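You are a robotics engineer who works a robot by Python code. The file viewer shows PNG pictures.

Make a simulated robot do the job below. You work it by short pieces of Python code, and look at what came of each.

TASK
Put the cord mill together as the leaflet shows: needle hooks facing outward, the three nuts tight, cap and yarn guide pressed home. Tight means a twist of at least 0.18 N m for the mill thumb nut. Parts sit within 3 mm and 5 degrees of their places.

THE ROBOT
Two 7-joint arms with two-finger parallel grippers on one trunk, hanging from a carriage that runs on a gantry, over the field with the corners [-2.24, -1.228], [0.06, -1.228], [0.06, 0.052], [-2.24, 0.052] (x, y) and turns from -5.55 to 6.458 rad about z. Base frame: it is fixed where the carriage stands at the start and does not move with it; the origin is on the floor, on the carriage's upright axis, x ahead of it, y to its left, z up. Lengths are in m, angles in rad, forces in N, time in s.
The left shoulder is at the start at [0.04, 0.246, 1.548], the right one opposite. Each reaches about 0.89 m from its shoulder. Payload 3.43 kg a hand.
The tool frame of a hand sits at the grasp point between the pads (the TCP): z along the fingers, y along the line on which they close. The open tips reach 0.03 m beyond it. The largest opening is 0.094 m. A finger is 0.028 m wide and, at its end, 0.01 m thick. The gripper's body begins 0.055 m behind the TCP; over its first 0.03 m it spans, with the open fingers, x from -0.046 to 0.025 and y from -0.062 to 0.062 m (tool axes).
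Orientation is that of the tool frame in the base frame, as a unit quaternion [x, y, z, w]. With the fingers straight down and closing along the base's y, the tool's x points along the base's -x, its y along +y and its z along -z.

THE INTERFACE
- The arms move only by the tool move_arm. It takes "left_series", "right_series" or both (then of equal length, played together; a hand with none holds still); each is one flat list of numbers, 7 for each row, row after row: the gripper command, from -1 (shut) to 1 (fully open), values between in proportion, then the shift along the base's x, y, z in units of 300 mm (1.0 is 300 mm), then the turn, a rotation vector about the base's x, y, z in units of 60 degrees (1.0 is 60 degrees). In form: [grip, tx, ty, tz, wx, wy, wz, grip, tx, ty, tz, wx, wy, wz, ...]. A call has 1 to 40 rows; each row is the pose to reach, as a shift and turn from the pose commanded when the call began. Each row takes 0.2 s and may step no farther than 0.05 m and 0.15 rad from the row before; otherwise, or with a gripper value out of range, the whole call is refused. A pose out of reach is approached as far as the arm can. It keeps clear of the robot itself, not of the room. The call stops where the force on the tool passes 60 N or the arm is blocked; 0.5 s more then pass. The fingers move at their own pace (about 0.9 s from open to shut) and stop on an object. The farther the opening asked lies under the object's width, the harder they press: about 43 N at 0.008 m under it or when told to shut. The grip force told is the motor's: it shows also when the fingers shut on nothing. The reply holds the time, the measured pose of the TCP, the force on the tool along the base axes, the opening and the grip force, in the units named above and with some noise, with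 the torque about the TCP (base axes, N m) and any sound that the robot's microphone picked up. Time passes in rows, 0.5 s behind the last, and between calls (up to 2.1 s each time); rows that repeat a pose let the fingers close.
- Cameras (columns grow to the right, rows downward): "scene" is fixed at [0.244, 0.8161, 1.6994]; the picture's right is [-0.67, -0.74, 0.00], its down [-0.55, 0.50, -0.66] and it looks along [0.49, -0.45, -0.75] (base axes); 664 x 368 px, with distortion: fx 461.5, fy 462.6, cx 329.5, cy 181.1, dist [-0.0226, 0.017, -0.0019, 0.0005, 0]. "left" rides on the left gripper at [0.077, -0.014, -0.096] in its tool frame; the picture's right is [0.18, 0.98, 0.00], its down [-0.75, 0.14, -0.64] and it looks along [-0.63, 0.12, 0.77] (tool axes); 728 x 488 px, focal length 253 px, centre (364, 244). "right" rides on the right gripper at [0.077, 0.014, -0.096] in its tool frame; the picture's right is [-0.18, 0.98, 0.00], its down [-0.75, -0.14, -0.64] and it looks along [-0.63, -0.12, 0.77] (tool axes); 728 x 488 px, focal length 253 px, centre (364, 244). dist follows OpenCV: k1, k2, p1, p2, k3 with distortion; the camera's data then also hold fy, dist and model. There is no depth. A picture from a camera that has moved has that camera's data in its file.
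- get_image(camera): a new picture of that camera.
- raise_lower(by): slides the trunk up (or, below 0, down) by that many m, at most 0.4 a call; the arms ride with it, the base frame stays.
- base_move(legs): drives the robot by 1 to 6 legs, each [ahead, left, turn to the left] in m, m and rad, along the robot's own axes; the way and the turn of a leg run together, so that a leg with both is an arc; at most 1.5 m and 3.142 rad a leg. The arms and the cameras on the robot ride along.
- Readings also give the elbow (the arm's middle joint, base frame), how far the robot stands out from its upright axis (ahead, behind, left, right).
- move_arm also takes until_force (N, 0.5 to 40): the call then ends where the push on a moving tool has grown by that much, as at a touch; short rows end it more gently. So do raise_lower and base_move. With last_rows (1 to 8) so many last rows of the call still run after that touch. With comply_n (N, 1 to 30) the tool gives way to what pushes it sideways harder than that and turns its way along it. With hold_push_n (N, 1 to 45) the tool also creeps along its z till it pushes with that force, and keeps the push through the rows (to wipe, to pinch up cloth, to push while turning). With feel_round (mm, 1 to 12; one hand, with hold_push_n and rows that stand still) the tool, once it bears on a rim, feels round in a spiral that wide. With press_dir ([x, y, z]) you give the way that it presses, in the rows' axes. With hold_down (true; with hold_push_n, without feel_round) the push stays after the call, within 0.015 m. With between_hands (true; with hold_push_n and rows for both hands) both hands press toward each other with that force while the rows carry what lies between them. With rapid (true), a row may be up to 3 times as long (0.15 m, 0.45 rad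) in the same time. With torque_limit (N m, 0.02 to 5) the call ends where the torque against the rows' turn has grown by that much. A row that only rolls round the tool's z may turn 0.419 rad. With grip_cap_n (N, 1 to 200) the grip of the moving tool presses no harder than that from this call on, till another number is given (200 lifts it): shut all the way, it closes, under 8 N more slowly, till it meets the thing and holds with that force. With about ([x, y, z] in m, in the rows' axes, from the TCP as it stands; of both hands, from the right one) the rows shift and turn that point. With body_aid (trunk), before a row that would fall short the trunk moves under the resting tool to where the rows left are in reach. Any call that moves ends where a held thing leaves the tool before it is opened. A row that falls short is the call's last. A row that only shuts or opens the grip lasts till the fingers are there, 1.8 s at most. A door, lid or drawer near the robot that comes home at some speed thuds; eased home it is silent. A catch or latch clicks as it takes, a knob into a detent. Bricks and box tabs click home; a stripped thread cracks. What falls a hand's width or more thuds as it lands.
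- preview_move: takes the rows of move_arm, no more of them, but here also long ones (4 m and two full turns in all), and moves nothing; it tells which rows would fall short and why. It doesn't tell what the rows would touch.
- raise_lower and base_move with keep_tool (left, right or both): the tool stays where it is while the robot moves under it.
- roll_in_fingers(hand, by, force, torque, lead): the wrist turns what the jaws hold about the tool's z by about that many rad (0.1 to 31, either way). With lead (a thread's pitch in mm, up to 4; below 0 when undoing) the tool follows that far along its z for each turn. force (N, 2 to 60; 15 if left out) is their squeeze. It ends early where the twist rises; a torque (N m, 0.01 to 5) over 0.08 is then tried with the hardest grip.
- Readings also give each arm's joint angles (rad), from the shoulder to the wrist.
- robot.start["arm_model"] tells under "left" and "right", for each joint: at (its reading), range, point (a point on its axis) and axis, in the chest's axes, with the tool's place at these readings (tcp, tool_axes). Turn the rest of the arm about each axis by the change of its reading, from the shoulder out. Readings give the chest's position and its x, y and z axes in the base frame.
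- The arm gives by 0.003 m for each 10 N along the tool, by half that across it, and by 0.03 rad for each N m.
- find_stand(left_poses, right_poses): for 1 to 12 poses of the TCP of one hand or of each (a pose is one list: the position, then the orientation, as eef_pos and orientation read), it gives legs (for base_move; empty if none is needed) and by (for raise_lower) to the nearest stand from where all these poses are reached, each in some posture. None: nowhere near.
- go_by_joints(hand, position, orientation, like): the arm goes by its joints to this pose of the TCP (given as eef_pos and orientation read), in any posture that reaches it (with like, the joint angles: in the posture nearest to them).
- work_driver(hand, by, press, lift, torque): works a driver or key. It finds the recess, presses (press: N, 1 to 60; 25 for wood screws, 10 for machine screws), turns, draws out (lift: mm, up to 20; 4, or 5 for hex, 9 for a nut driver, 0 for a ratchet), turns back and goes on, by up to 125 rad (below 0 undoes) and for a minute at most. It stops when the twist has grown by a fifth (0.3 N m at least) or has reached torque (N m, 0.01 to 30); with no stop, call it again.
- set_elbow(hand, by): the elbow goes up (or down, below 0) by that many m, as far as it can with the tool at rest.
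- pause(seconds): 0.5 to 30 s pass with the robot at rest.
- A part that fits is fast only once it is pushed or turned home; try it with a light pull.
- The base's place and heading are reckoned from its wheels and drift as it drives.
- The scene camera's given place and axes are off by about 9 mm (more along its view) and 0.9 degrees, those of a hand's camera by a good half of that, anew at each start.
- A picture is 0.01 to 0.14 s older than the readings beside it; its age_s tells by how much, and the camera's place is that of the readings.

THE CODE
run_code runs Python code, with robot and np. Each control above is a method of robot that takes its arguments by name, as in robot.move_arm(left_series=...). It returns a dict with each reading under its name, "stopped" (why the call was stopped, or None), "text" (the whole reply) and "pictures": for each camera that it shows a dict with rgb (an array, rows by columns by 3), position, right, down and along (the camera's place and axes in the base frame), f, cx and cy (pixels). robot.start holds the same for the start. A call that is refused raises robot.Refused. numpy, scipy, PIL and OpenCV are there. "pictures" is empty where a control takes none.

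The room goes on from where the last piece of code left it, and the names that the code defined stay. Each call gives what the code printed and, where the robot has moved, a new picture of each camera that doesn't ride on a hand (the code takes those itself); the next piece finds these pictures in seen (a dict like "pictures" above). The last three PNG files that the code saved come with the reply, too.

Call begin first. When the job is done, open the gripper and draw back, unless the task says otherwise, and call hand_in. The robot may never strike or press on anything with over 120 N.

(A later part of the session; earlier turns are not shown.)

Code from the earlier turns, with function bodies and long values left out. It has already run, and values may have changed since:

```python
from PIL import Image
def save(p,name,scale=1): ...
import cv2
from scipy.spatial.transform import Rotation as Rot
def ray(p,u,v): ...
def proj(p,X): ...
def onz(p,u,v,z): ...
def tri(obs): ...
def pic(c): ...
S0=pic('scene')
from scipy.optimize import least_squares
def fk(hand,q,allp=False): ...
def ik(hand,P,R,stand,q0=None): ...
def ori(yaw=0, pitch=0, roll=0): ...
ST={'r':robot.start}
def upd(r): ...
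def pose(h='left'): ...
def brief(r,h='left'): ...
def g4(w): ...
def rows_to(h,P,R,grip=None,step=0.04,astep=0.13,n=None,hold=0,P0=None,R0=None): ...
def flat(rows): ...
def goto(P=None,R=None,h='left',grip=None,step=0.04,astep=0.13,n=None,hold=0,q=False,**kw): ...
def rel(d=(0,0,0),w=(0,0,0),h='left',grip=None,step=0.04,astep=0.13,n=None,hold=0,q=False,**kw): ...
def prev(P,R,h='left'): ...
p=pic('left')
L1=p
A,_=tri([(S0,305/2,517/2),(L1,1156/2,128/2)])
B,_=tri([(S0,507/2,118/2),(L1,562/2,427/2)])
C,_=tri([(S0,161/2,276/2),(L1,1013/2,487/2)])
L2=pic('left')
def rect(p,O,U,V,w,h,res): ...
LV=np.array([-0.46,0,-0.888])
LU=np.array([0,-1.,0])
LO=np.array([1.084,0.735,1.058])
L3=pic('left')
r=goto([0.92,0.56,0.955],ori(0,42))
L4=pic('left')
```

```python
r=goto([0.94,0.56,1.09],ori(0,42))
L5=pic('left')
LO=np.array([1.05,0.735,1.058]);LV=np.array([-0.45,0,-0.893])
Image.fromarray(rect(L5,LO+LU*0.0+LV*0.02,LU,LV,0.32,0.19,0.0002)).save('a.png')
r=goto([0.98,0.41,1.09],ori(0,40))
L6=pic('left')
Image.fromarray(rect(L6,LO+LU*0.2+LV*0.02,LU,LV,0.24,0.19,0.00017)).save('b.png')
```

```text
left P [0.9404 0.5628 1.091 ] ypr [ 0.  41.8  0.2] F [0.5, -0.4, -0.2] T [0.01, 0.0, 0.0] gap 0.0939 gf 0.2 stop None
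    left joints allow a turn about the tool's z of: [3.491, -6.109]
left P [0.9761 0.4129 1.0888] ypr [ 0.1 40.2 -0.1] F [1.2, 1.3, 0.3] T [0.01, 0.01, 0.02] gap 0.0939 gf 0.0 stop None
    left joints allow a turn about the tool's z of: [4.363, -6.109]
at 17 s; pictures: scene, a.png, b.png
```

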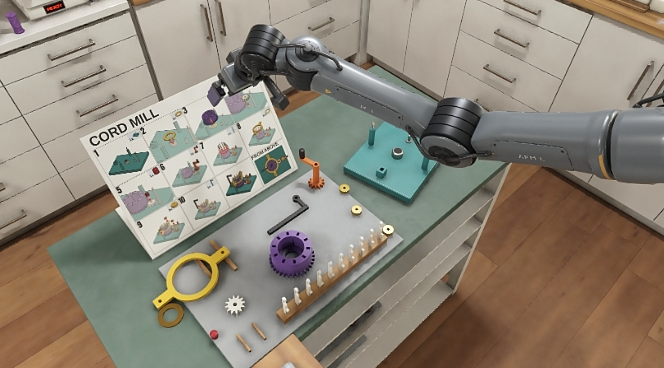

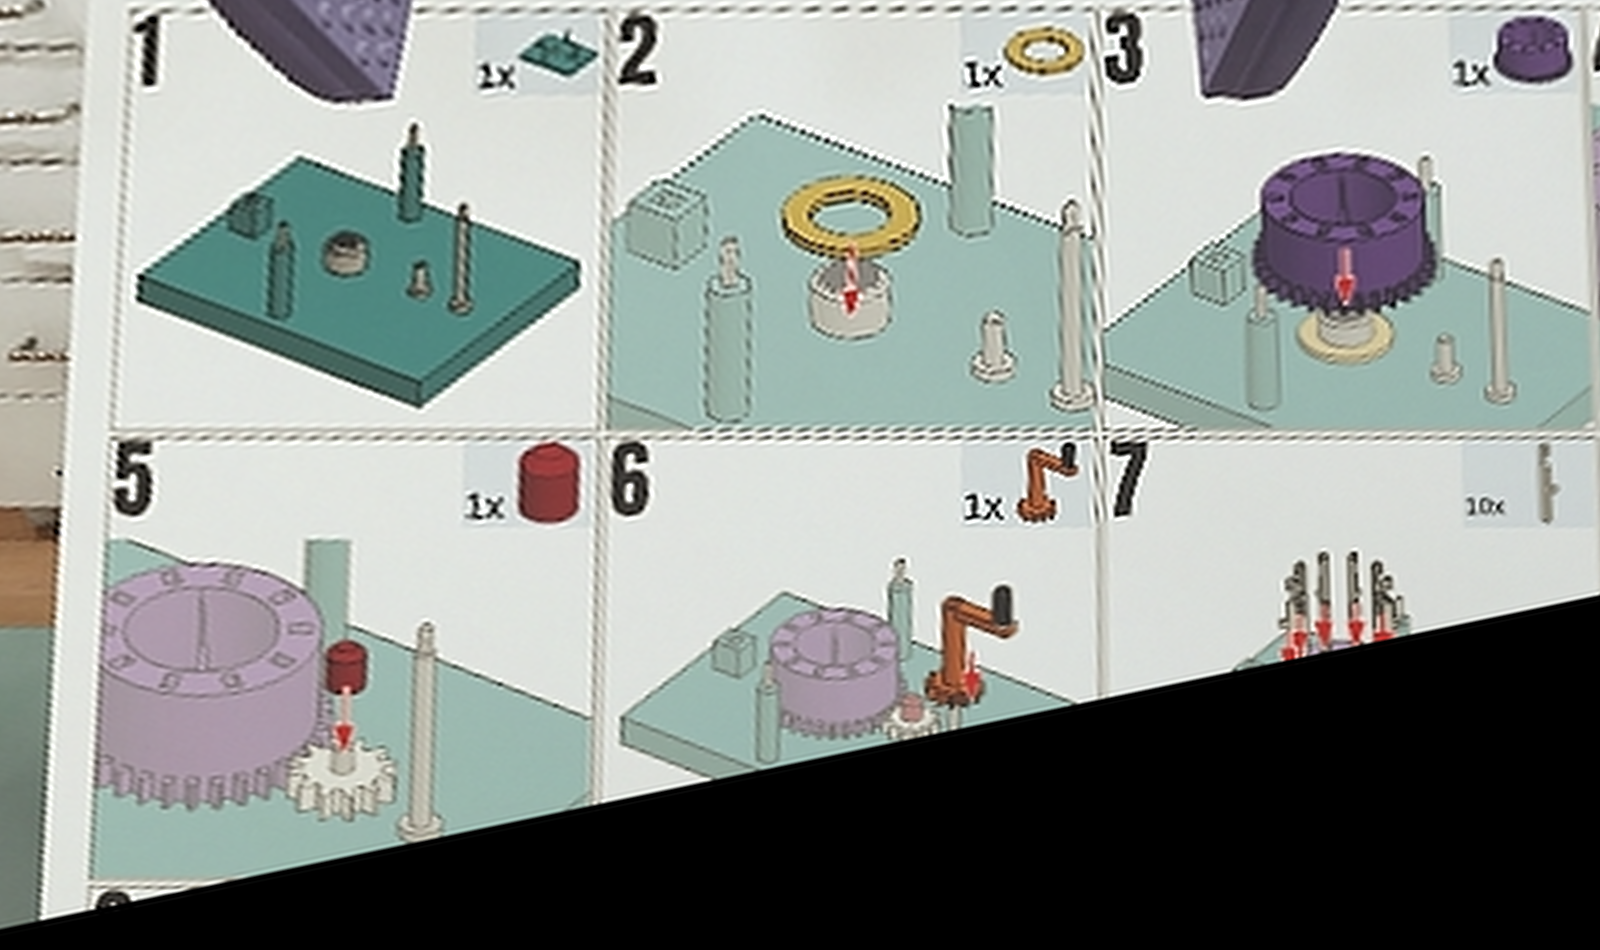

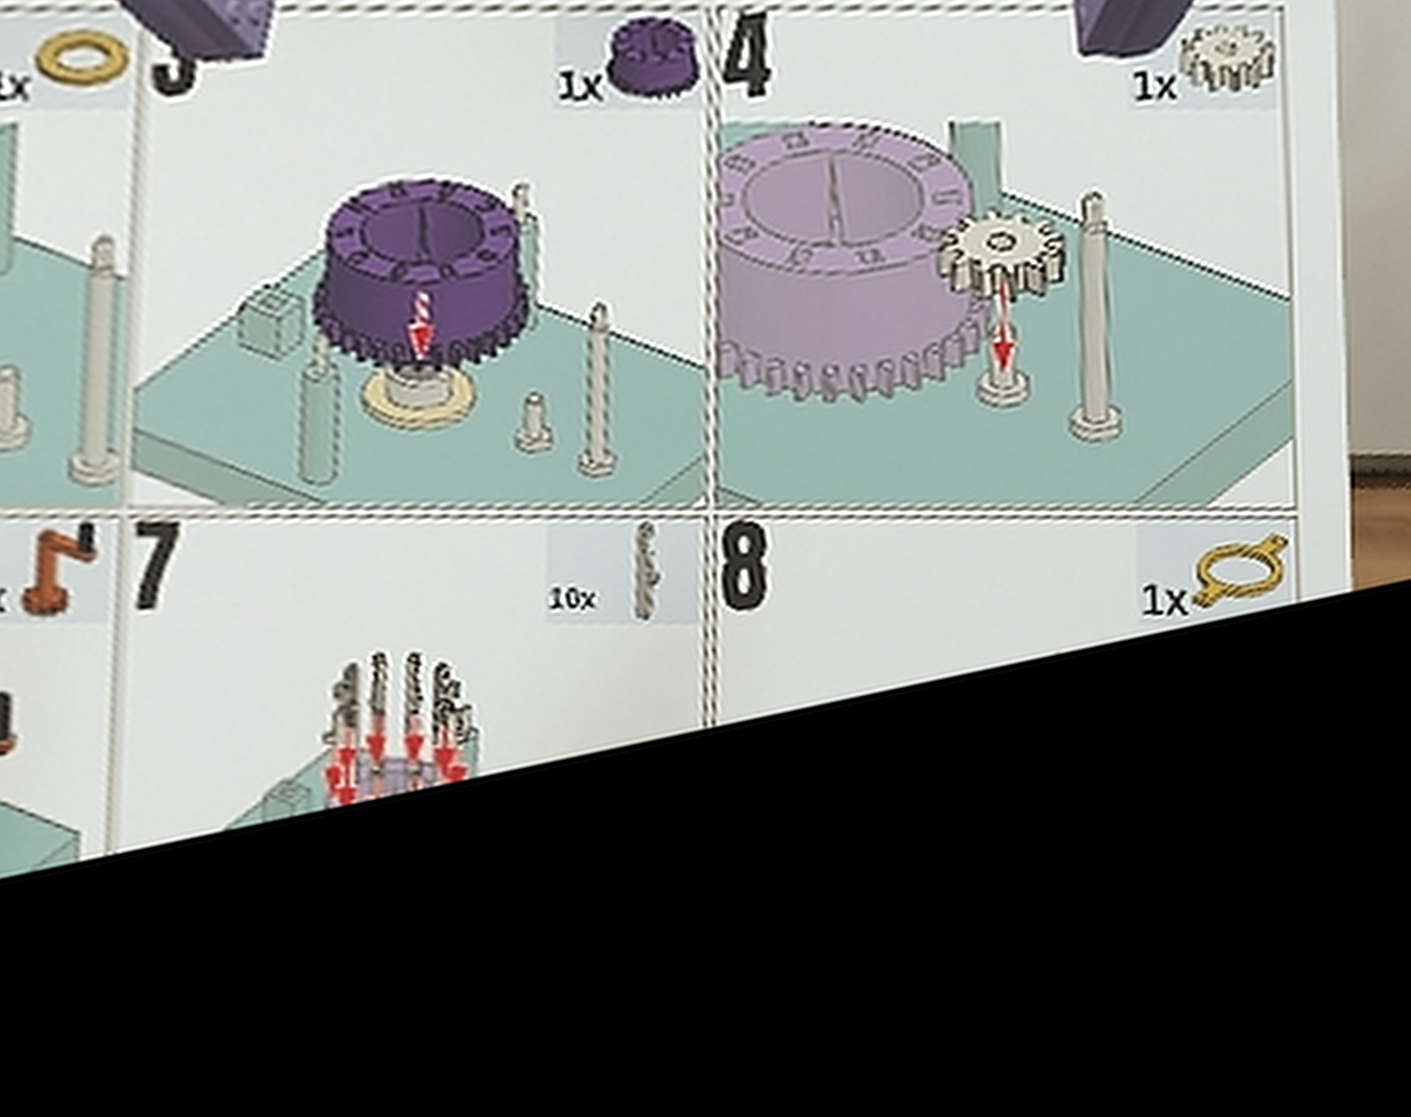

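```python
for i in range(5):
    r=upd(robot.pause(seconds=0.5));p=pic('left')
    P,R=pose()
    print(P,r['left_orientation'],r['left_force'],R.T@(p['position']-P),R.T@p['along'],r['left_joint angles'])
r=goto([0.86,0.47,1.02],ori(0,15))
for i in range(3):
    r=upd(robot.pause(seconds=0.5));brief(r)
V=[]
V.append(pic('left'));save(V[-1],'left.png',2)
```

```text
[0.9761 0.4131 1.0889] [0.0, 0.939, -0.002, 0.344] [0.1, -0.4, 0.1] [ 0.0764 -0.0154 -0.0955] [-0.6319  0.1214  0.7656] [0.874, 0.557, 0.838, 0.915, 0.192, -1.197, -0.637]
[0.9762 0.4133 1.089 ] [0.0, 0.939, -0.002, 0.344] [-1.3, -0.6, -0.6] [ 0.0765 -0.0155 -0.0955] [-0.6321  0.1214  0.7654] [0.874, 0.557, 0.838, 0.915, 0.192, -1.197, -0.639]
[0.9762 0.4133 1.089 ] [0.0, 0.939, -0.002, 0.344] [0.2, 0.7, 0.5] [ 0.075  -0.0159 -0.0957] [-0.633   0.1201  0.7648] [0.874, 0.557, 0.838, 0.915, 0.192, -1.196, -0.639]
[0.9762 0.4133 1.089 ] [0.0, 0.939, -0.002, 0.344] [-0.1, 0.7, 0.9] [ 0.0751 -0.016  -0.0956] [-0.633   0.1201  0.7648] [0.874, 0.557, 0.838, 0.915, 0.192, -1.196, -0.639]
[0.9762 0.4133 1.089 ] [0.0, 0.939, -0.002, 0.344] [-0.2, -0.2, 1.1] [ 0.0751 -0.016  -0.0956] [-0.633   0.1201  0.7648] [0.874, 0.557, 0.838, 0.915, 0.192, -1.196, -0.639]
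left P [0.862  0.4681 1.0233] ypr [ 0.1 15.1 -0.1] F [0.0, -0.3, 0.9] T [0.02, -0.02, -0.03] gap 0.0939 gf 0.0 stop None
    left joints allow a turn about the tool's z of: [4.014, -6.283]
left P [0.8621 0.4679 1.0232] ypr [ 0.1 15.1 -0.1] F [-0.5, -0.2, -0.1] T [-0.03, 0.02, 0.0] gap 0.0939 gf 0.0 stop None
left P [0.8622 0.468  1.0233] ypr [ 0.1 15.1 -0.1] F [-0.5, 0.3, 0.3] T [0.02, 0.04, -0.02] gap 0.0939 gf 0.1 stop None
left P [0.8622 0.468  1.0233] ypr [ 0.1 15.1 -0.1] F [-0.6, -0.4, 0.5] T [0.03, 0.0, -0.01] gap 0.0939 gf 0.1 stop None
at 22 s; pictures: scene, left.png
```

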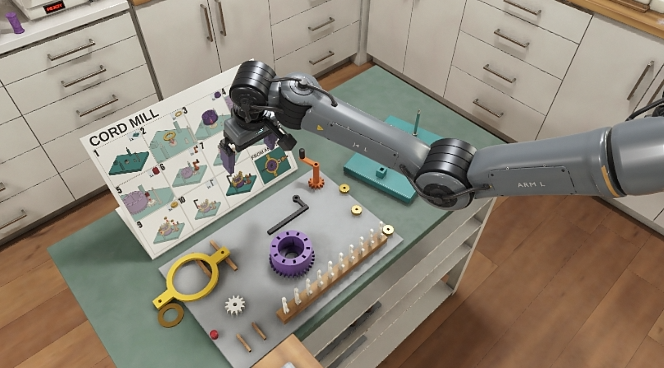

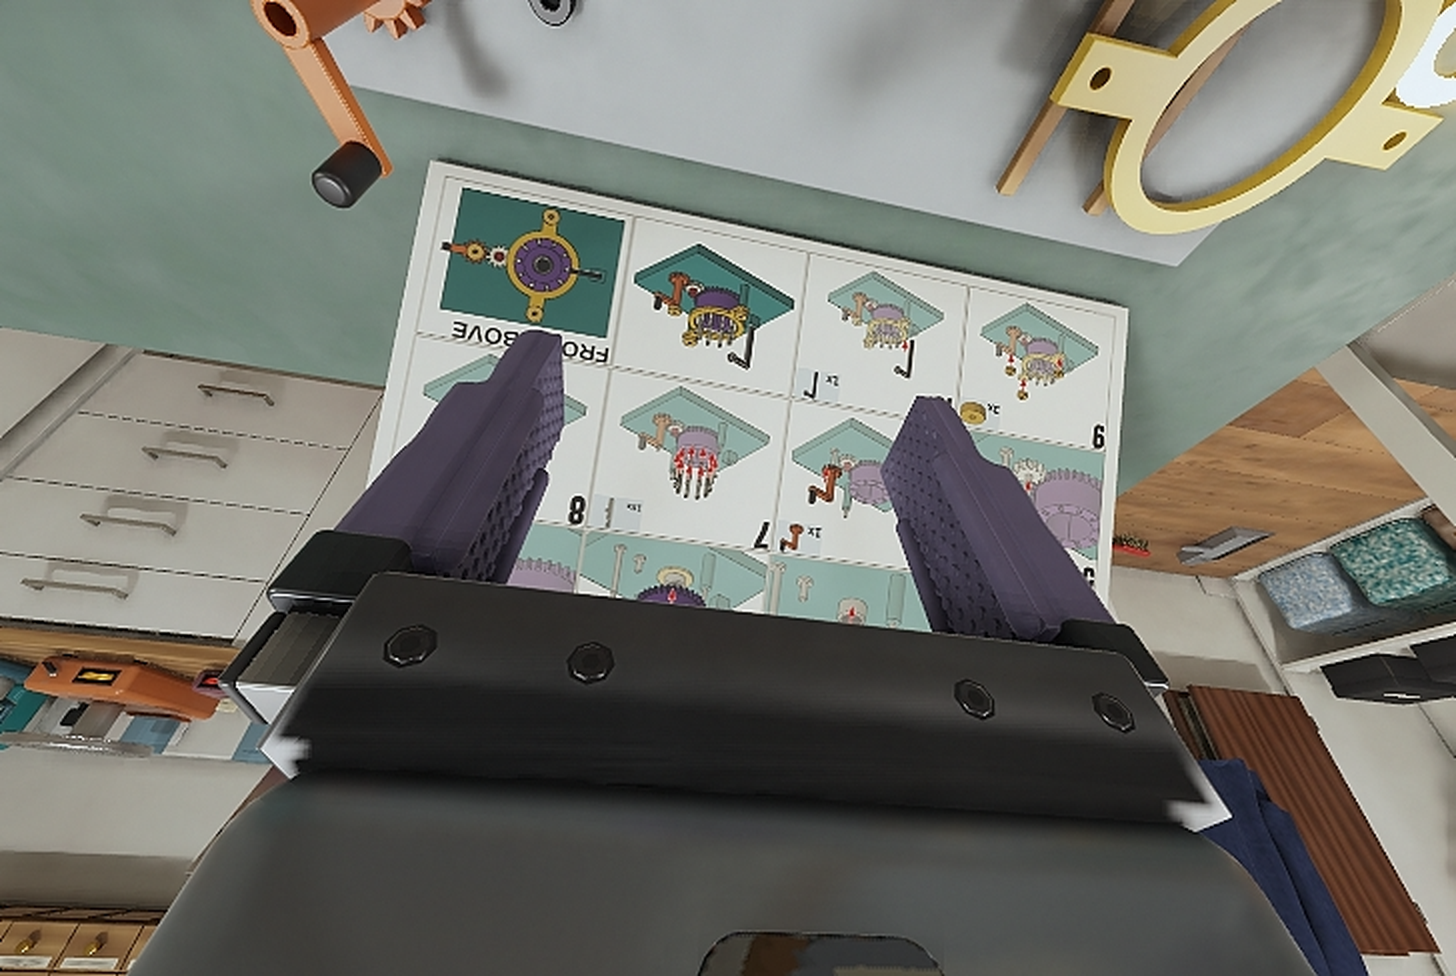

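```python
def snap(c='left',wait=0):
    if wait: upd(robot.pause(seconds=wait))
    r=robot.get_image(camera=c); p=dict(r['pictures'][c])
    if c!='scene':
        P,R=pose(c); p['P']=P;p['R']=R;p['q']=ST['r'][c+'_joint angles'];p['gap']=ST['r'][c+'_finger_gap']
    return p
r=robot.get_image(camera='left');print(r.keys())
def chk(p): print('cam in tool',p['R'].T@(p['position']-p['P']),p['R'].T@p['along'],p['R'].T@p['right'])
for i in range(4): chk(snap())
V=[]
for P,o in [([0.72,0.47,0.98],ori(0,0)),([0.70,0.62,0.96],ori(30,0)),([0.74,0.70,0.95],ori(40,12))]:
    r=goto(P,o);p=snap(wait=0.5);chk(p);V.append(p)
for i in range(3): save(V[i],'v%d.png'%i,2)
```

```text
dict_keys(['stopped', 'text', 'taken', 'pictures'])
cam in tool [ 0.0777 -0.0141 -0.0964] [-0.6308  0.1204  0.7666] [ 0.1873  0.9822 -0.0002]
cam in tool [ 0.0777 -0.0141 -0.0964] [-0.6308  0.1204  0.7666] [ 0.1873  0.9822 -0.0002]
cam in tool [ 0.0777 -0.0141 -0.0964] [-0.6308  0.1204  0.7666] [ 0.1873  0.9822 -0.0002]
cam in tool [ 0.0777 -0.0141 -0.0964] [-0.6308  0.1204  0.7666] [ 0.1873  0.9822 -0.0002]
left P [0.7208 0.468  0.9784] ypr [-0.2  0.5  0.1] F [0.2, -0.2, 0.6] T [0.0, 0.0, -0.01] gap 0.0939 gf 0.1 stop None
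    left joints allow a turn about the tool's z of: [0.349, -6.283]
cam in tool [ 0.0774 -0.0169 -0.0973] [-0.6313  0.1203  0.7661] [ 0.184   0.9829 -0.0027]
left P [0.7001 0.619  0.9607] ypr [30.3 -0.6  0.3] F [-0.2, -0.6, 0.0] T [0.03, -0.04, -0.01] gap 0.0939 gf 0.2 stop None
    left joints allow a turn about the tool's z of: [1.047, -6.283]
cam in tool [ 0.0772 -0.0139 -0.0963] [-0.6314  0.1176  0.7665] [0.1842 0.9829 0.0009]
left P [0.7318 0.6906 0.9521] ypr [38.7 11.1  0. ] F [-0.3, -0.6, 0.4] T [0.03, 0.0, 0.01] gap 0.0939 gf 0.0 stop None
    left hand out of reach, approached as far as the arm can: row 3 (row 3: joint 3 at its end (1 is at the shoulder); short by 0.012 m and 0.035 rad) | left joints allow a turn about the tool's z of: [0.698, -5.76]
cam in tool [ 0.0755 -0.0155 -0.0958] [-0.6311  0.1177  0.7667] [0.1865 0.9825 0.0025]
at 30 s; pictures: scene, v0.png, v1.png, v2.png
```

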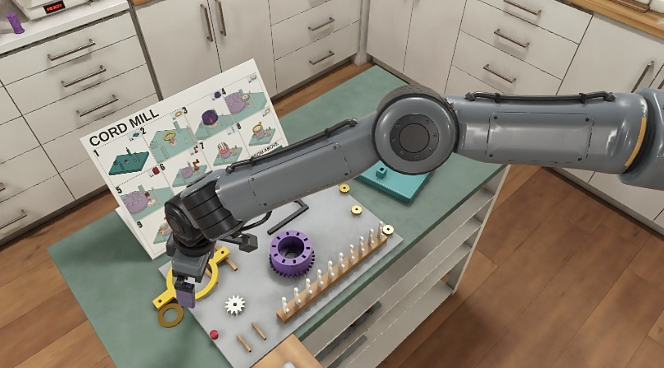

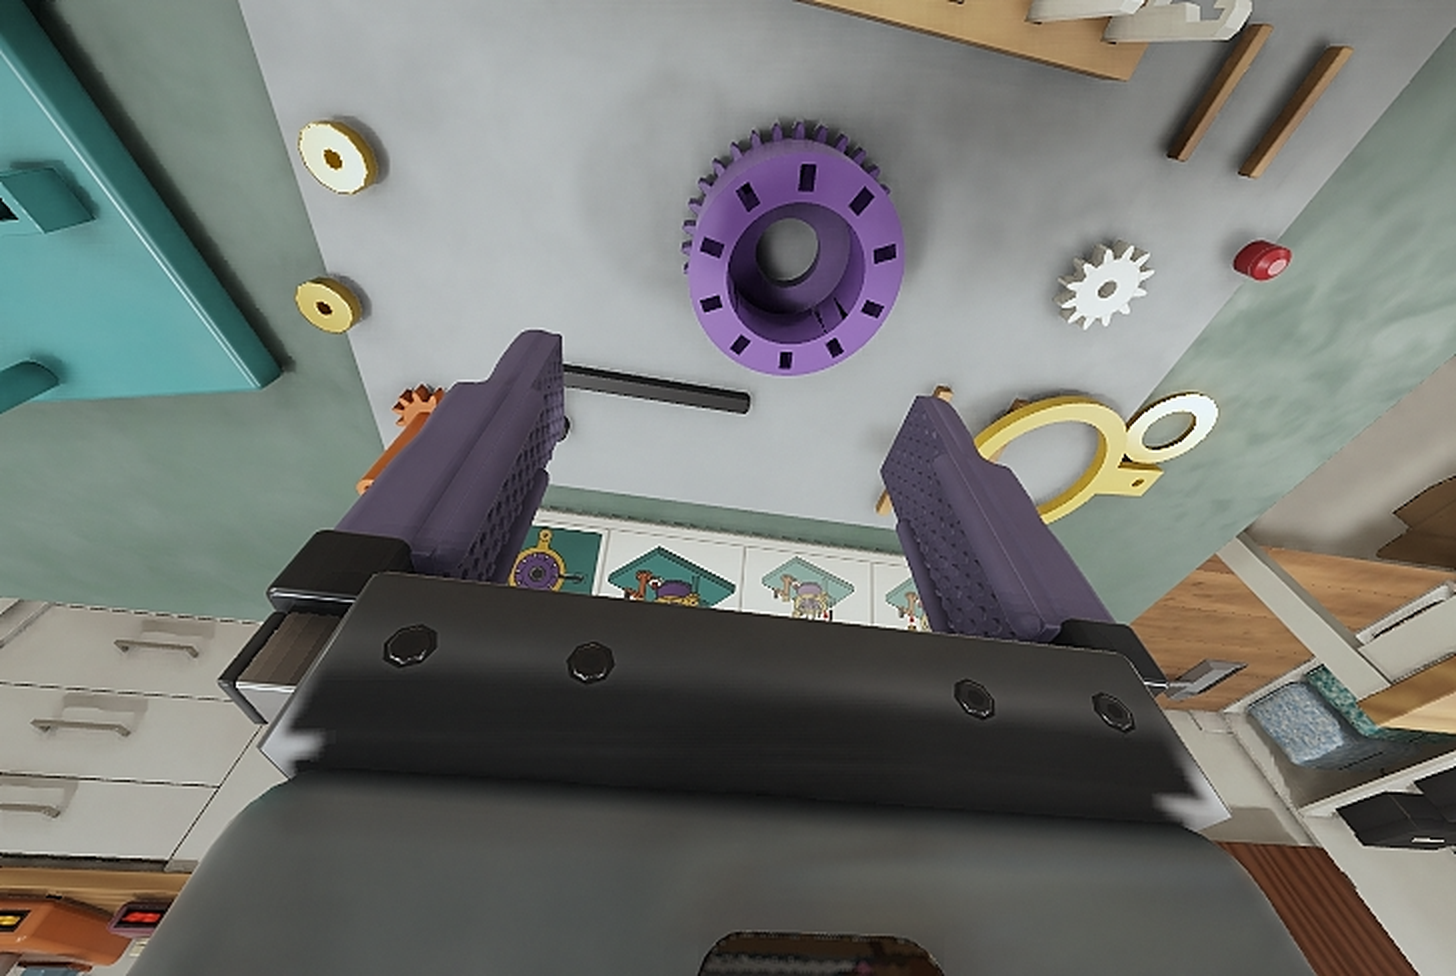

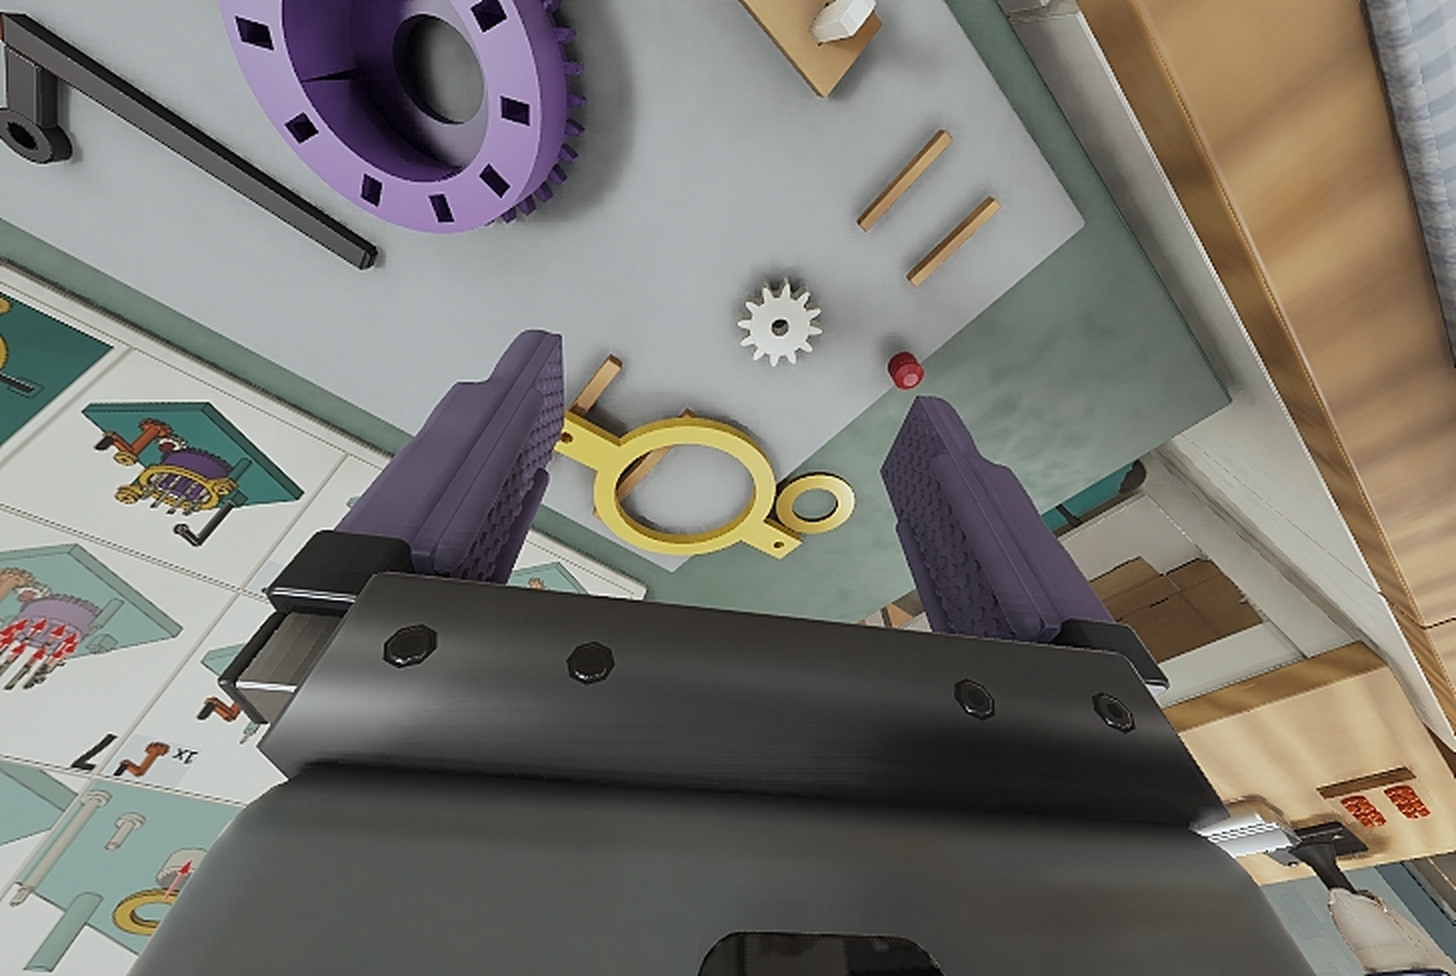

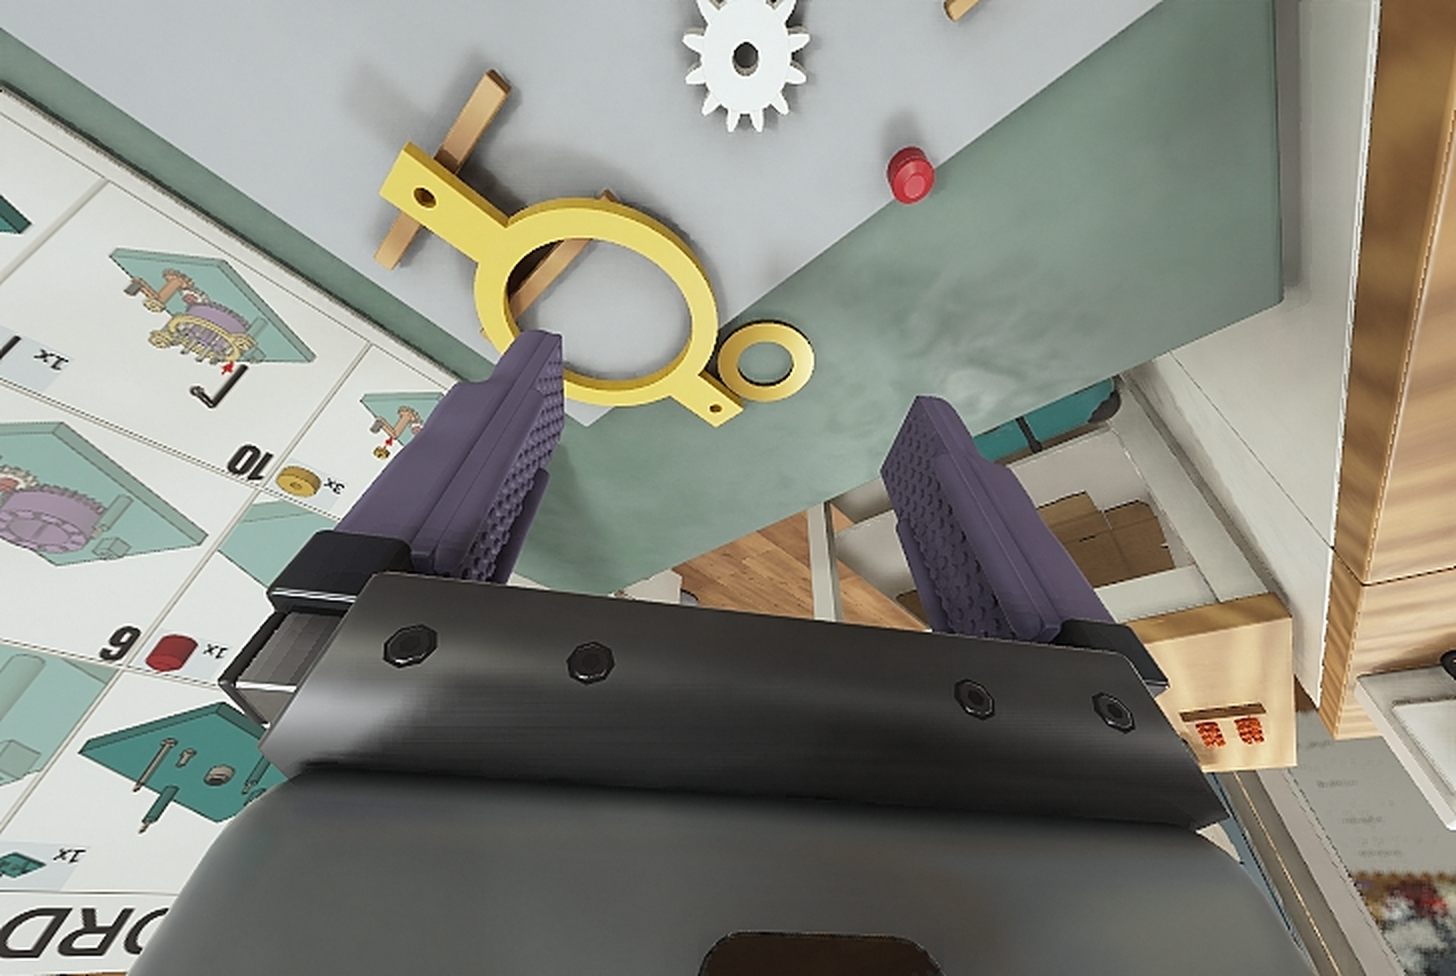

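```python
print(ST['r']['text'])
for P,o in [([0.70,0.55,0.96],ori(20,0)),([0.66,0.50,0.93],ori(0,0)),([0.68,0.42,0.95],ori(-35,5)),([0.72,0.42,0.95],ori(50,0)),([0.72,0.55,0.96],ori(-70,0)),([0.70,0.47,0.96],ori(0,22)),([0.76,0.47,0.97],ori(0,-15))]:
    r=goto(P,o);p=snap(wait=0.5);chk(p);V.append(p);print(p['q'])
def sheet(ps,name,cols=2,crop=(0,0,728,320),scale=1):
    ims=[Image.fromarray(p['rgb']).crop(crop) for p in ps]
    w,h=ims[0].size; w=int(w*scale);h=int(h*scale)
    S=Image.new('RGB',(w*cols,h*((len(ims)+cols-1)//cols)))
    for i,im in enumerate(ims): S.paste(im.resize((w,h),Image.LANCZOS),(w*(i%cols),h*(i//cols)))
    S.save(name)
sheet(V[3:],'a.png')
```

```text
clock: 30.1
left_eef_pos: [0.732, 0.6907, 0.9522]
left_orientation: [-0.33, 0.939, 0.033, 0.091]
left_force: [0.6, -0.3, 0.5]
left_mean force: [0.3, 0.05, 0.1]
left_wrist_torque: [0.03, 0.02, -0.04]
left_finger_gap: 0.0939
left_gripper_force: 0.1
left_joint angles: [1.695, 1.253, 2.527, 0.654, 0.62, 0.639, -2.628]
left_elbow: [0.4943, 0.4465, 1.3114]
right_eef_pos: [0.3174, -0.2961, 0.8962]
right_orientation: [0.297, 0.955, 0.0, 0.0]
right_force: [0.2, -0.2, -0.9]
right_mean force: [0.18, 0.23, 0.06]
right_wrist_torque: [0.01, 0.02, 0.01]
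right_finger_gap: 0.0939
right_gripper_force: 0.0
right_joint angles: [-0.003, -0.075, -0.195, 1.918, -0.209, -1.936, 0.393]
right_elbow: [-0.006, -0.1665, 0.987]
trunk travel left (down, up): [-0.561, 0.22]
robot x, y, heading: [0.0558, 0.0479, -0.604]
stands out: [0.459, 0.094, 0.947, 0.308]
chest position: [0.0602, 0.0482, 1.326]
chest axes: [[0.8232, -0.5678, 0.0], [0.5678, 0.8232, 0.0], [0.0, 0.0, 1.0]]
left P [0.6993 0.5512 0.9605] ypr [19.9  0.3  0.2] F [-0.5, 0.1, -0.3] T [0.0, 0.01, -0.01] gap 0.0939 gf 0.1 stop None
    left joints allow a turn about the tool's z of: [0.698, -6.283]
cam in tool [ 0.0759 -0.0151 -0.0962] [-0.6287  0.1174  0.7687] [0.1857 0.9826 0.0016]
[1.782, 0.822, 2.1, 1.162, 0.974, 0.389, -2.683]
left P [0.6596 0.4989 0.9294] ypr [ 0.2 -0.   0. ] F [0.3, 0.7, -0.7] T [-0.01, 0.0, -0.04] gap 0.0939 gf 0.0 stop None
    left joints allow a turn about the tool's z of: [0.175, -6.283]
cam in tool [ 0.0762 -0.0143 -0.0961] [-0.6301  0.1181  0.7675] [0.1853 0.9826 0.0009]
[1.58, 0.599, 2.019, 1.395, 1.126, 0.084, -2.974]
left P [0.6708 0.4676 0.9346] ypr [-13.5   1.5  -0.4] F [0.0, -0.8, -0.1] T [0.01, 0.03, -0.05] gap 0.0939 gf 0.1 stop None
    left hand out of reach, approached as far as the arm can: row 3 (row 3: joint 5, 7 at its end (1 is at the shoulder); short by 0.017 m and 0.14 rad) | left joints allow a turn about the tool's z of: [0.0, -6.283]
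cam in tool [ 0.0754 -0.015  -0.0959] [-0.631   0.1181  0.7667] [0.1843 0.9828 0.0002]
[1.297, 0.435, 1.758, 1.363, 1.454, -0.255, -3.012]
left P [0.721  0.4202 0.9511] ypr [50.2  0.2 -0.1] F [0.3, -0.1, -0.5] T [0.01, 0.01, -0.04] gap 0.0939 gf 0.0 stop None
    left joints allow a turn about the tool's z of: [1.222, -5.585]
cam in tool [ 0.0769 -0.0155 -0.0963] [-0.6309  0.1185  0.7669] [0.1853 0.9827 0.0006]
[1.646, 0.443, 2.012, 1.353, 1.117, 0.162, -1.913]
left P [0.7204 0.4992 0.9572] ypr [-23.9  -0.2  -0. ] F [0.6, -0.3, 0.1] T [-0.01, -0.02, 0.0] gap 0.0939 gf 0.1 stop None
    left hand out of reach, approached as far as the arm can: row 11 (row 11: joint 5, 7 at its end (1 is at the shoulder); short by 0.004 m and 0.07 rad) | left joints allow a turn about the tool's z of: [0.0, -6.283]
cam in tool [ 0.0762 -0.0124 -0.0953] [-0.6329  0.118   0.7652] [0.1839 0.9829 0.0004]
[1.328, 0.607, 1.721, 1.012, 1.457, -0.161, -3.009]
left P [0.6997 0.4706 0.9612] ypr [-0.4 22.   0.4] F [-0.9, -0.4, -0.3] T [0.04, 0.0, 0.01] gap 0.0939 gf 0.0 stop None
    left joints allow a turn about the tool's z of: [0.175, -6.283]
cam in tool [ 0.0758 -0.0149 -0.0951] [-0.6307  0.1185  0.7669] [0.1854 0.9827 0.0006]
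[1.44, 0.405, 1.843, 1.593, 1.274, -0.499, -2.951]
left P [0.7618 0.4694 0.9672] ypr [ -0.  -14.9  -0.1] F [0.2, -0.2, -1.3] T [0.03, -0.02, 0.01] gap 0.0939 gf 0.1 stop None
    left joints allow a turn about the tool's z of: [0.524, -6.109]
cam in tool [ 0.077  -0.0144 -0.0958] [-0.6322  0.118   0.7657] [0.1849 0.9828 0.0014]
[1.496, 0.967, 2.569, 0.436, 1.239, 1.005, -2.449]
at 45 s; pictures: scene, a.png
```

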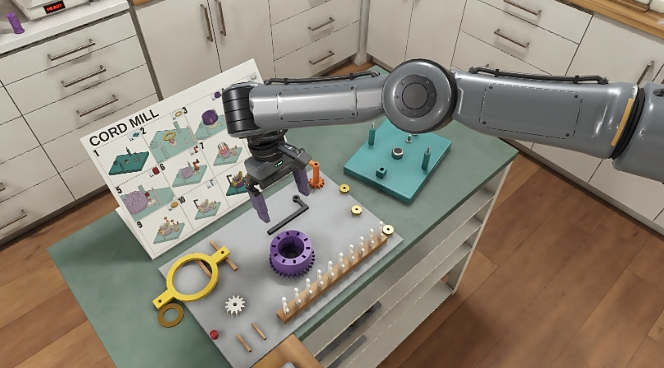

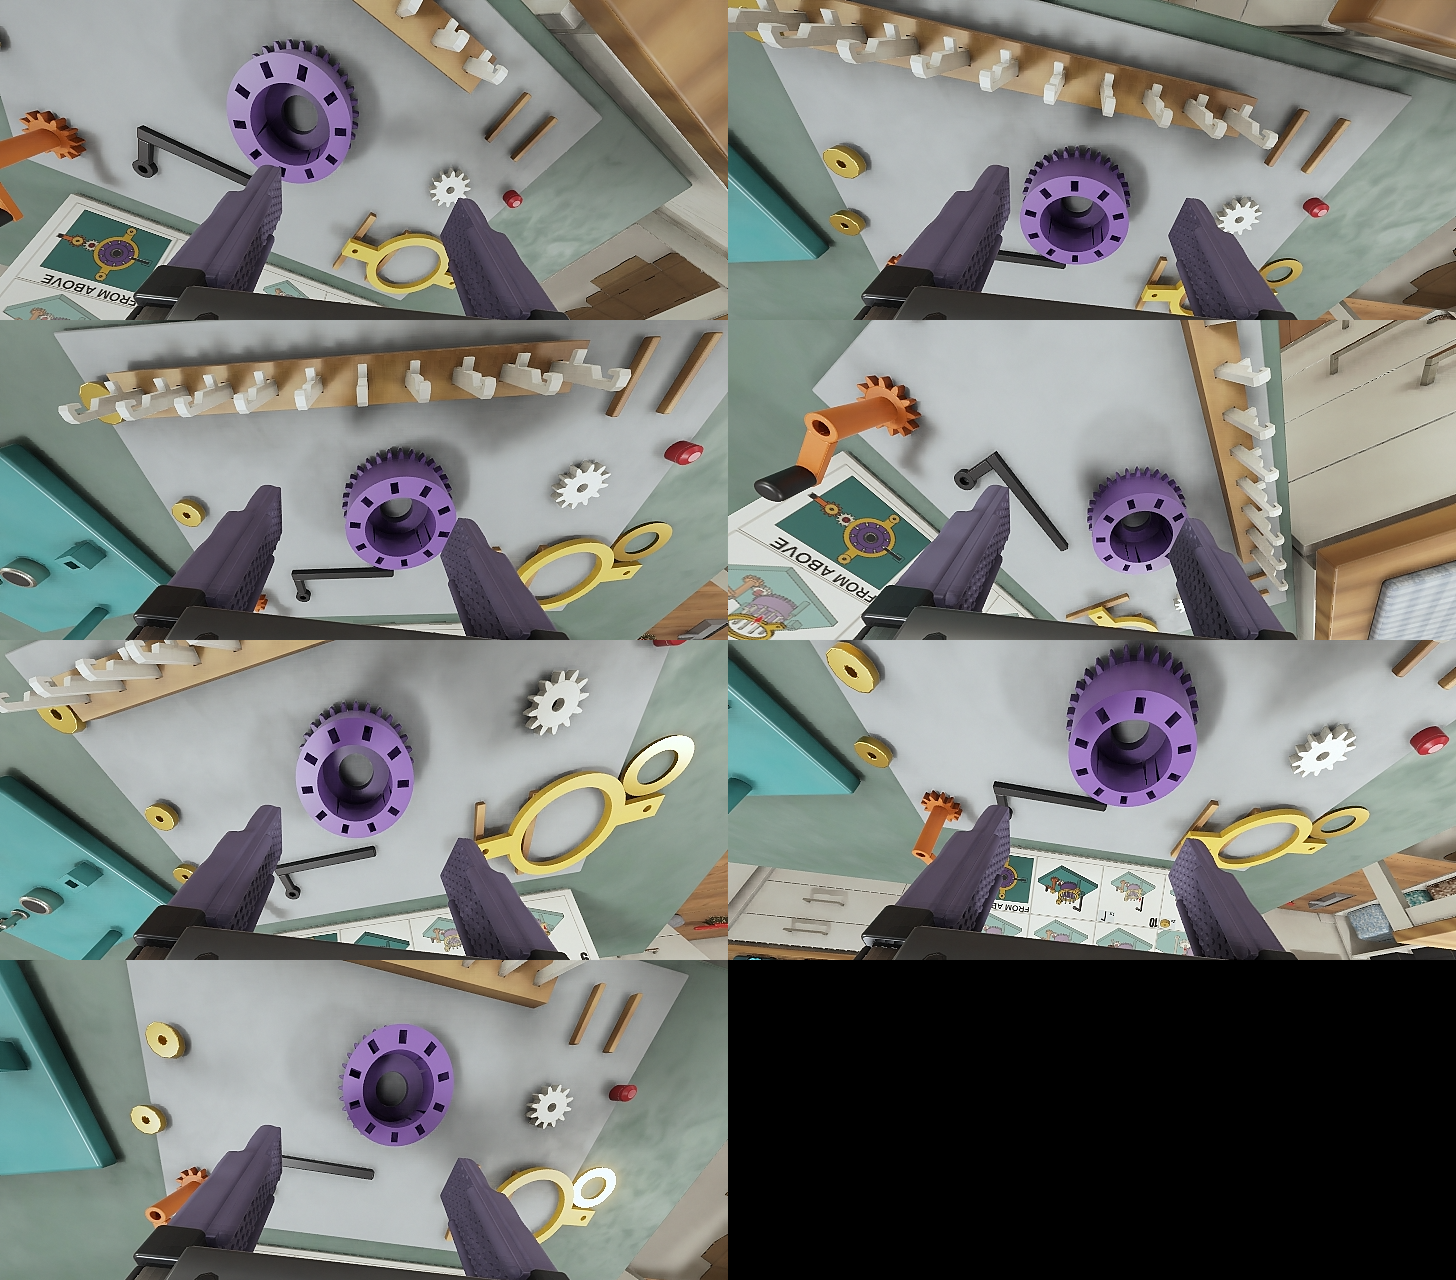

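```python
from scipy import ndimage as ndi
def blob(p,uv,rad=9,search=9,dark=True):
    g=p['rgb'].astype(float).max(-1)
    u,v=int(round(uv[0])),int(round(uv[1]));W=rad+search
    if u<8 or v<5 or u>720 or v>300: return None
    u0,v0=max(0,u-W),max(0,v-W)
    s=g[v0:v+W+1,u0:u+W+1]
    s4=cv2.resize(s,None,fx=4,fy=4,interpolation=cv2.INTER_CUBIC)
    hi=np.percentile(s4,75);lo=np.percentile(s4,1.5)
    m=s4<(lo+0.5*(hi-lo))
    m=ndi.binary_fill_holes(m)
    lab,n=ndi.label(m);best=None
    for i in range(1,n+1):
        ys,xs=np.nonzero(lab==i)
        if len(ys)<16*8 or ys.min()==0 or xs.min()==0 or ys.max()==m.shape[0]-1 or xs.max()==m.shape[1]-1: continue
        c=np.array([(xs.mean()+.5)/4-.5+u0,(ys.mean()+.5)/4-.5+v0]);d=np.linalg.norm(c-uv)
        if d<search and (best is None or d<best[0]): best=(d,c)
    return None if best is None else best[1]
sl=[(807,177),(861,200),(884,253),(872,309),(834,347),(786,359),(741,344),(710,304),(712,246),(748,196)]
X,e=tri([(V[0],807/2,177/2),(V[4],1075-728,186),(V[8],1140-728,705-640),(V[9],403,1036-960)]);print(X,e)
PT=[onz(V[0],u/2,v/2,X[2]) for u,v in sl]
for ob in [[(V[0],1106/2,288/2),(V[1],780/2,326/2),(V[2],745/2,57/2),(V[7],558,705-640)],[(V[0],334/2,158/2),(V[4],840-728,161),(V[9],163,1040-960)],[(V[0],324/2,308/2),(V[7],159,817-640),(V[9],147,1119-960)],[(V[0],1138/2,482/2),(V[1],779/2,544/2),(V[2],715/2,408/2)],[(V[1],567/2,437/2),(V[2],424/2,196/2),(V[3],363,251)]]:
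    X,e=tri(ob);print(X,e);PT.append(X)
OBS=[]
for i,p in enumerate(V):
    for j,X in enumerate(PT):
        c=blob(p,proj(p,X))
        if c is not None: OBS.append((i,j,c))
print(len(OBS))
def camfrom(p,x,mode):
    q=dict(p)
    if mode=='tcp':
        C=p['R']@CN@Rot.from_rotvec(x[3:6]).as_matrix(); q['position']=p['P']+p['R']@(np.array([0.077,-0.014,-0.096])+x[:3])
    elif mode=='cam':
        C0=np.array([p['right'],p['down'],p['along']]).T; C=C0@Rot.from_rotvec(x[3:6]).as_matrix(); q['position']=p['position']+C0@CN.T@x[:3]
    q['right'],q['down'],q['along']=C.T
    if len(x)>6: q['f']=p['f']+x[6]*100
    return q
CN=Rot.from_matrix(np.mean([p['R'].T@np.array([p['right'],p['down'],p['along']]).T for p in V],0)).as_matrix()
def ba(mode,nf=6):
    def f(z):
        cs=[camfrom(p,z[:nf],mode) for p in V];Xs=z[nf:].reshape(-1,3)
        return np.concatenate([proj(cs[i],Xs[j])-c for i,j,c in OBS])
    s=least_squares(f,np.r_[np.zeros(nf),np.ravel(PT)],loss='soft_l1',f_scale=0.7)
    res=s.fun.reshape(-1,2)
    print(mode,s.x[:nf],'med',np.median(np.linalg.norm(res,axis=1)))
    for i in range(len(V)):
        k=[n for n,o in enumerate(OBS) if o[0]==i];print('  ',i,len(k),np.median(res[k],0).round(2),np.median(np.linalg.norm(res[k],axis=1)).round(2))
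    return s
s1=ba('tcp');s2=ba('cam');s3=ba('tcp',7)
print(s1.x[6:].reshape(-1,3))
```

```text
[0.6716 0.4879 0.8536] [0.001, 0.0005, 0.0002, 0.0004]
[0.6941 0.6479 0.8286] [0.0025, 0.0014, 0.0015, 0.0034]
[0.7062 0.2899 0.8156] [0.0006, 0.0005, 0.0007]
[0.7351 0.3144 0.8674] [0.0151, 0.0424, 0.0284]
[0.8023 0.7537 0.8213] [0.0005, 0.0011, 0.0016]
[0.7948 0.6016 0.8507] [0.0022, 0.0032, 0.0038]
109
tcp [-0.0012 -0.0019  0.0042 -0.0174  0.002   0.002 ] med 0.8483875675933904
   0 13 [-0.75 -0.12] 0.76
   1 8 [ 0.87 -0.  ] 0.87
   2 3 [-0.03  0.31] 0.53
   3 12 [-0.14 -0.07] 0.28
   4 13 [0.53 0.37] 0.72
   5 13 [-0.48  0.71] 0.89
   6 8 [-0.37  0.77] 0.97
   7 13 [0.37 0.27] 0.57
   8 13 [-0.3  -0.93] 1.0
   9 13 [ 0.52 -0.87] 0.96
cam [-0.0006 -0.0022  0.0024 -0.0237  0.0004 -0.0007] med 0.5447995448206713
   0 13 [0.35 0.81] 0.97
   1 8 [-0.01  0.25] 0.3
   2 3 [ 1.1  -0.03] 1.12
   3 12 [ 0.43 -0.25] 0.55
   4 13 [0.06 0.21] 0.31
   5 13 [0.33 0.26] 0.44
   6 8 [-0.71 -0.25] 0.75
   7 13 [-1.23  0.02] 1.23
   8 13 [-0.19 -0.36] 0.46
   9 13 [ 0.34 -0.52] 0.67
tcp [-0.0016 -0.0017  0.0045 -0.0169  0.0014  0.002  -0.0078] med 0.8443727651658739
   0 13 [-0.77 -0.1 ] 0.77
   1 8 [ 0.89 -0.02] 0.89
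   2 3 [-0.05  0.32] 0.56
   3 12 [-0.14 -0.06] 0.24
   4 13 [0.55 0.37] 0.73
   5 13 [-0.47  0.7 ] 0.88
   6 8 [-0.38  0.78] 0.99
   7 13 [0.38 0.28] 0.55
   8 13 [-0.32 -0.92] 0.97
   9 13 [ 0.52 -0.89] 1.0
[[0.6755 0.4875 0.8509]
 [0.6793 0.5102 0.851 ]
 [0.6955 0.526  0.8521]
 [0.7182 0.5292 0.852 ]
 [0.7385 0.5186 0.8521]
 [0.7486 0.4982 0.852 ]
 [0.745  0.4755 0.8519]
 [0.7287 0.4595 0.8518]
 [0.7061 0.4562 0.8511]
 [0.6857 0.4669 0.851 ]
 [0.699  0.6518 0.8186]
 [0.71   0.2942 0.8178]
 [0.7774 0.2712 0.8207]
 [0.8122 0.7633 0.812 ]
 [0.8127 0.6038 0.8315]]
at 45 s; pictures: none, as the robot has not moved
```

```python
def tool_from_cam(p):
    C0=np.array([p['right'],p['down'],p['along']]).T
    R=Rot.from_matrix(C0@CN.T).as_matrix(); return p['position']-R@CP,R
CP=np.mean([p['R'].T@(p['position']-p['P']) for p in V],0);print(CP)
def toolpose(p,w):
    P2,R2=tool_from_cam(p)
    return p['P']*(1-w)+P2*w, Rot.from_rotvec(w*Rot.from_matrix(R2@p['R'].T).as_rotvec()).as_matrix()@p['R']
def camfrom(p,x,mode):
    q=dict(p);P,R=toolpose(p,mode)
    C=R@CN@Rot.from_rotvec(x[3:6]).as_matrix(); q['position']=P+R@(CP+x[:3])
    q['right'],q['down'],q['along']=C.T
    return q
def ba(mode,nf=6,verbose=False):
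    def f(z):
        cs=[camfrom(p,z[:nf],mode) for p in V];Xs=z[nf:].reshape(-1,3)
        return np.concatenate([proj(cs[i],Xs[j])-c for i,j,c in OBS])
    s=least_squares(f,np.r_[np.zeros(nf),np.ravel(PT)],loss='soft_l1',f_scale=0.7)
    res=s.fun.reshape(-1,2)
    print(mode,s.x[:nf],'med',np.median(np.linalg.norm(res,axis=1)),'cost',s.cost)
    if verbose:
      for i in range(len(V)):
        k=[n for n,o in enumerate(OBS) if o[0]==i];print('  ',i,len(k),np.median(res[k],0).round(2),np.median(np.linalg.norm(res[k],axis=1)).round(2))
    return s
for w in [0,0.3,0.5,0.7,1]: ba(w)
for p in V:
    P2,R2=tool_from_cam(p);print(P2-p['P'],Rot.from_matrix(R2@p['R'].T).as_rotvec())
r=goto([0.74,0.25,1.0],ori(20,0));print(r['left_joint angles'])
r=goto([0.76,0.10,0.99],ori(0,0));print(r['left_joint angles'])
B=[snap(wait=0.5)];save(B[0],'left.png',2)
```

```text
[ 0.0763 -0.0148 -0.096 ]
0 [-0.0005 -0.0011  0.0042 -0.0174  0.002   0.002 ] med 0.8483875414334395 cost 30.91002496784554
0.3 [-0.0006 -0.0014  0.0036 -0.0194  0.0008  0.0014] med 0.5567742240113118 cost 19.721375075234715
0.5 [-0.0007 -0.0015  0.0032 -0.0207  0.0004  0.0008] med 0.4898058788794803 cost 16.780485247552946
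0.7 [-0.0007 -0.0018  0.0028 -0.0219  0.0003  0.0001] med 0.5532560661099001 cost 17.6741122553001
1 [-0.0006 -0.0022  0.0024 -0.0238  0.0003 -0.0007] med 0.5527265559553498 cost 24.586482898817287
[-0.001  -0.0018  0.0013] [ 0.0035 -0.0003 -0.0009]
[-0.0011  0.0002  0.0003] [-0.     -0.0004 -0.0007]
[ 0.0011 -0.     -0.0001] [-0.0015 -0.0016  0.0011]
[ 0.0003 -0.0004 -0.0001] [-0.0025  0.0022  0.0007]
[0.0001 0.0005 0.    ] [-0.0005  0.0012  0.0004]
[ 0.0008 -0.0005 -0.0001] [ 0.0005  0.     -0.0007]
[ 0.0002 -0.0009  0.0002] [-0.0002  0.0002  0.0003]
[ 0.0014  0.002  -0.0005] [-0.0003 -0.0023 -0.0011]
[ 0.0008 -0.     -0.0006] [-0.0001  0.0003  0.0004]
[-0.0005  0.0004  0.    ] [-0.0004 -0.0016  0.0001]
left P [0.7401 0.2506 1.002 ] ypr [20.3  0.5 -0.1] F [-0.4, -0.1, -0.2] T [0.02, -0.03, 0.02] gap 0.0939 gf 0.1 stop None
    left joints allow a turn about the tool's z of: [0.873, -5.585]
[1.761, 0.058, 2.007, 1.508, 1.129, 0.215, -2.185]
left P [0.7587 0.1006 0.9898] ypr [-0.2 -0.6  0.2] F [-1.3, -0.3, 0.8] T [0.0, -0.01, -0.01] gap 0.0939 gf 0.0 stop None
    left joints allow a turn about the tool's z of: [1.047, -5.411]
[1.721, -0.12, 2.091, 1.297, 1.127, 0.284, -2.166]
at 49 s; pictures: scene, left.png
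```

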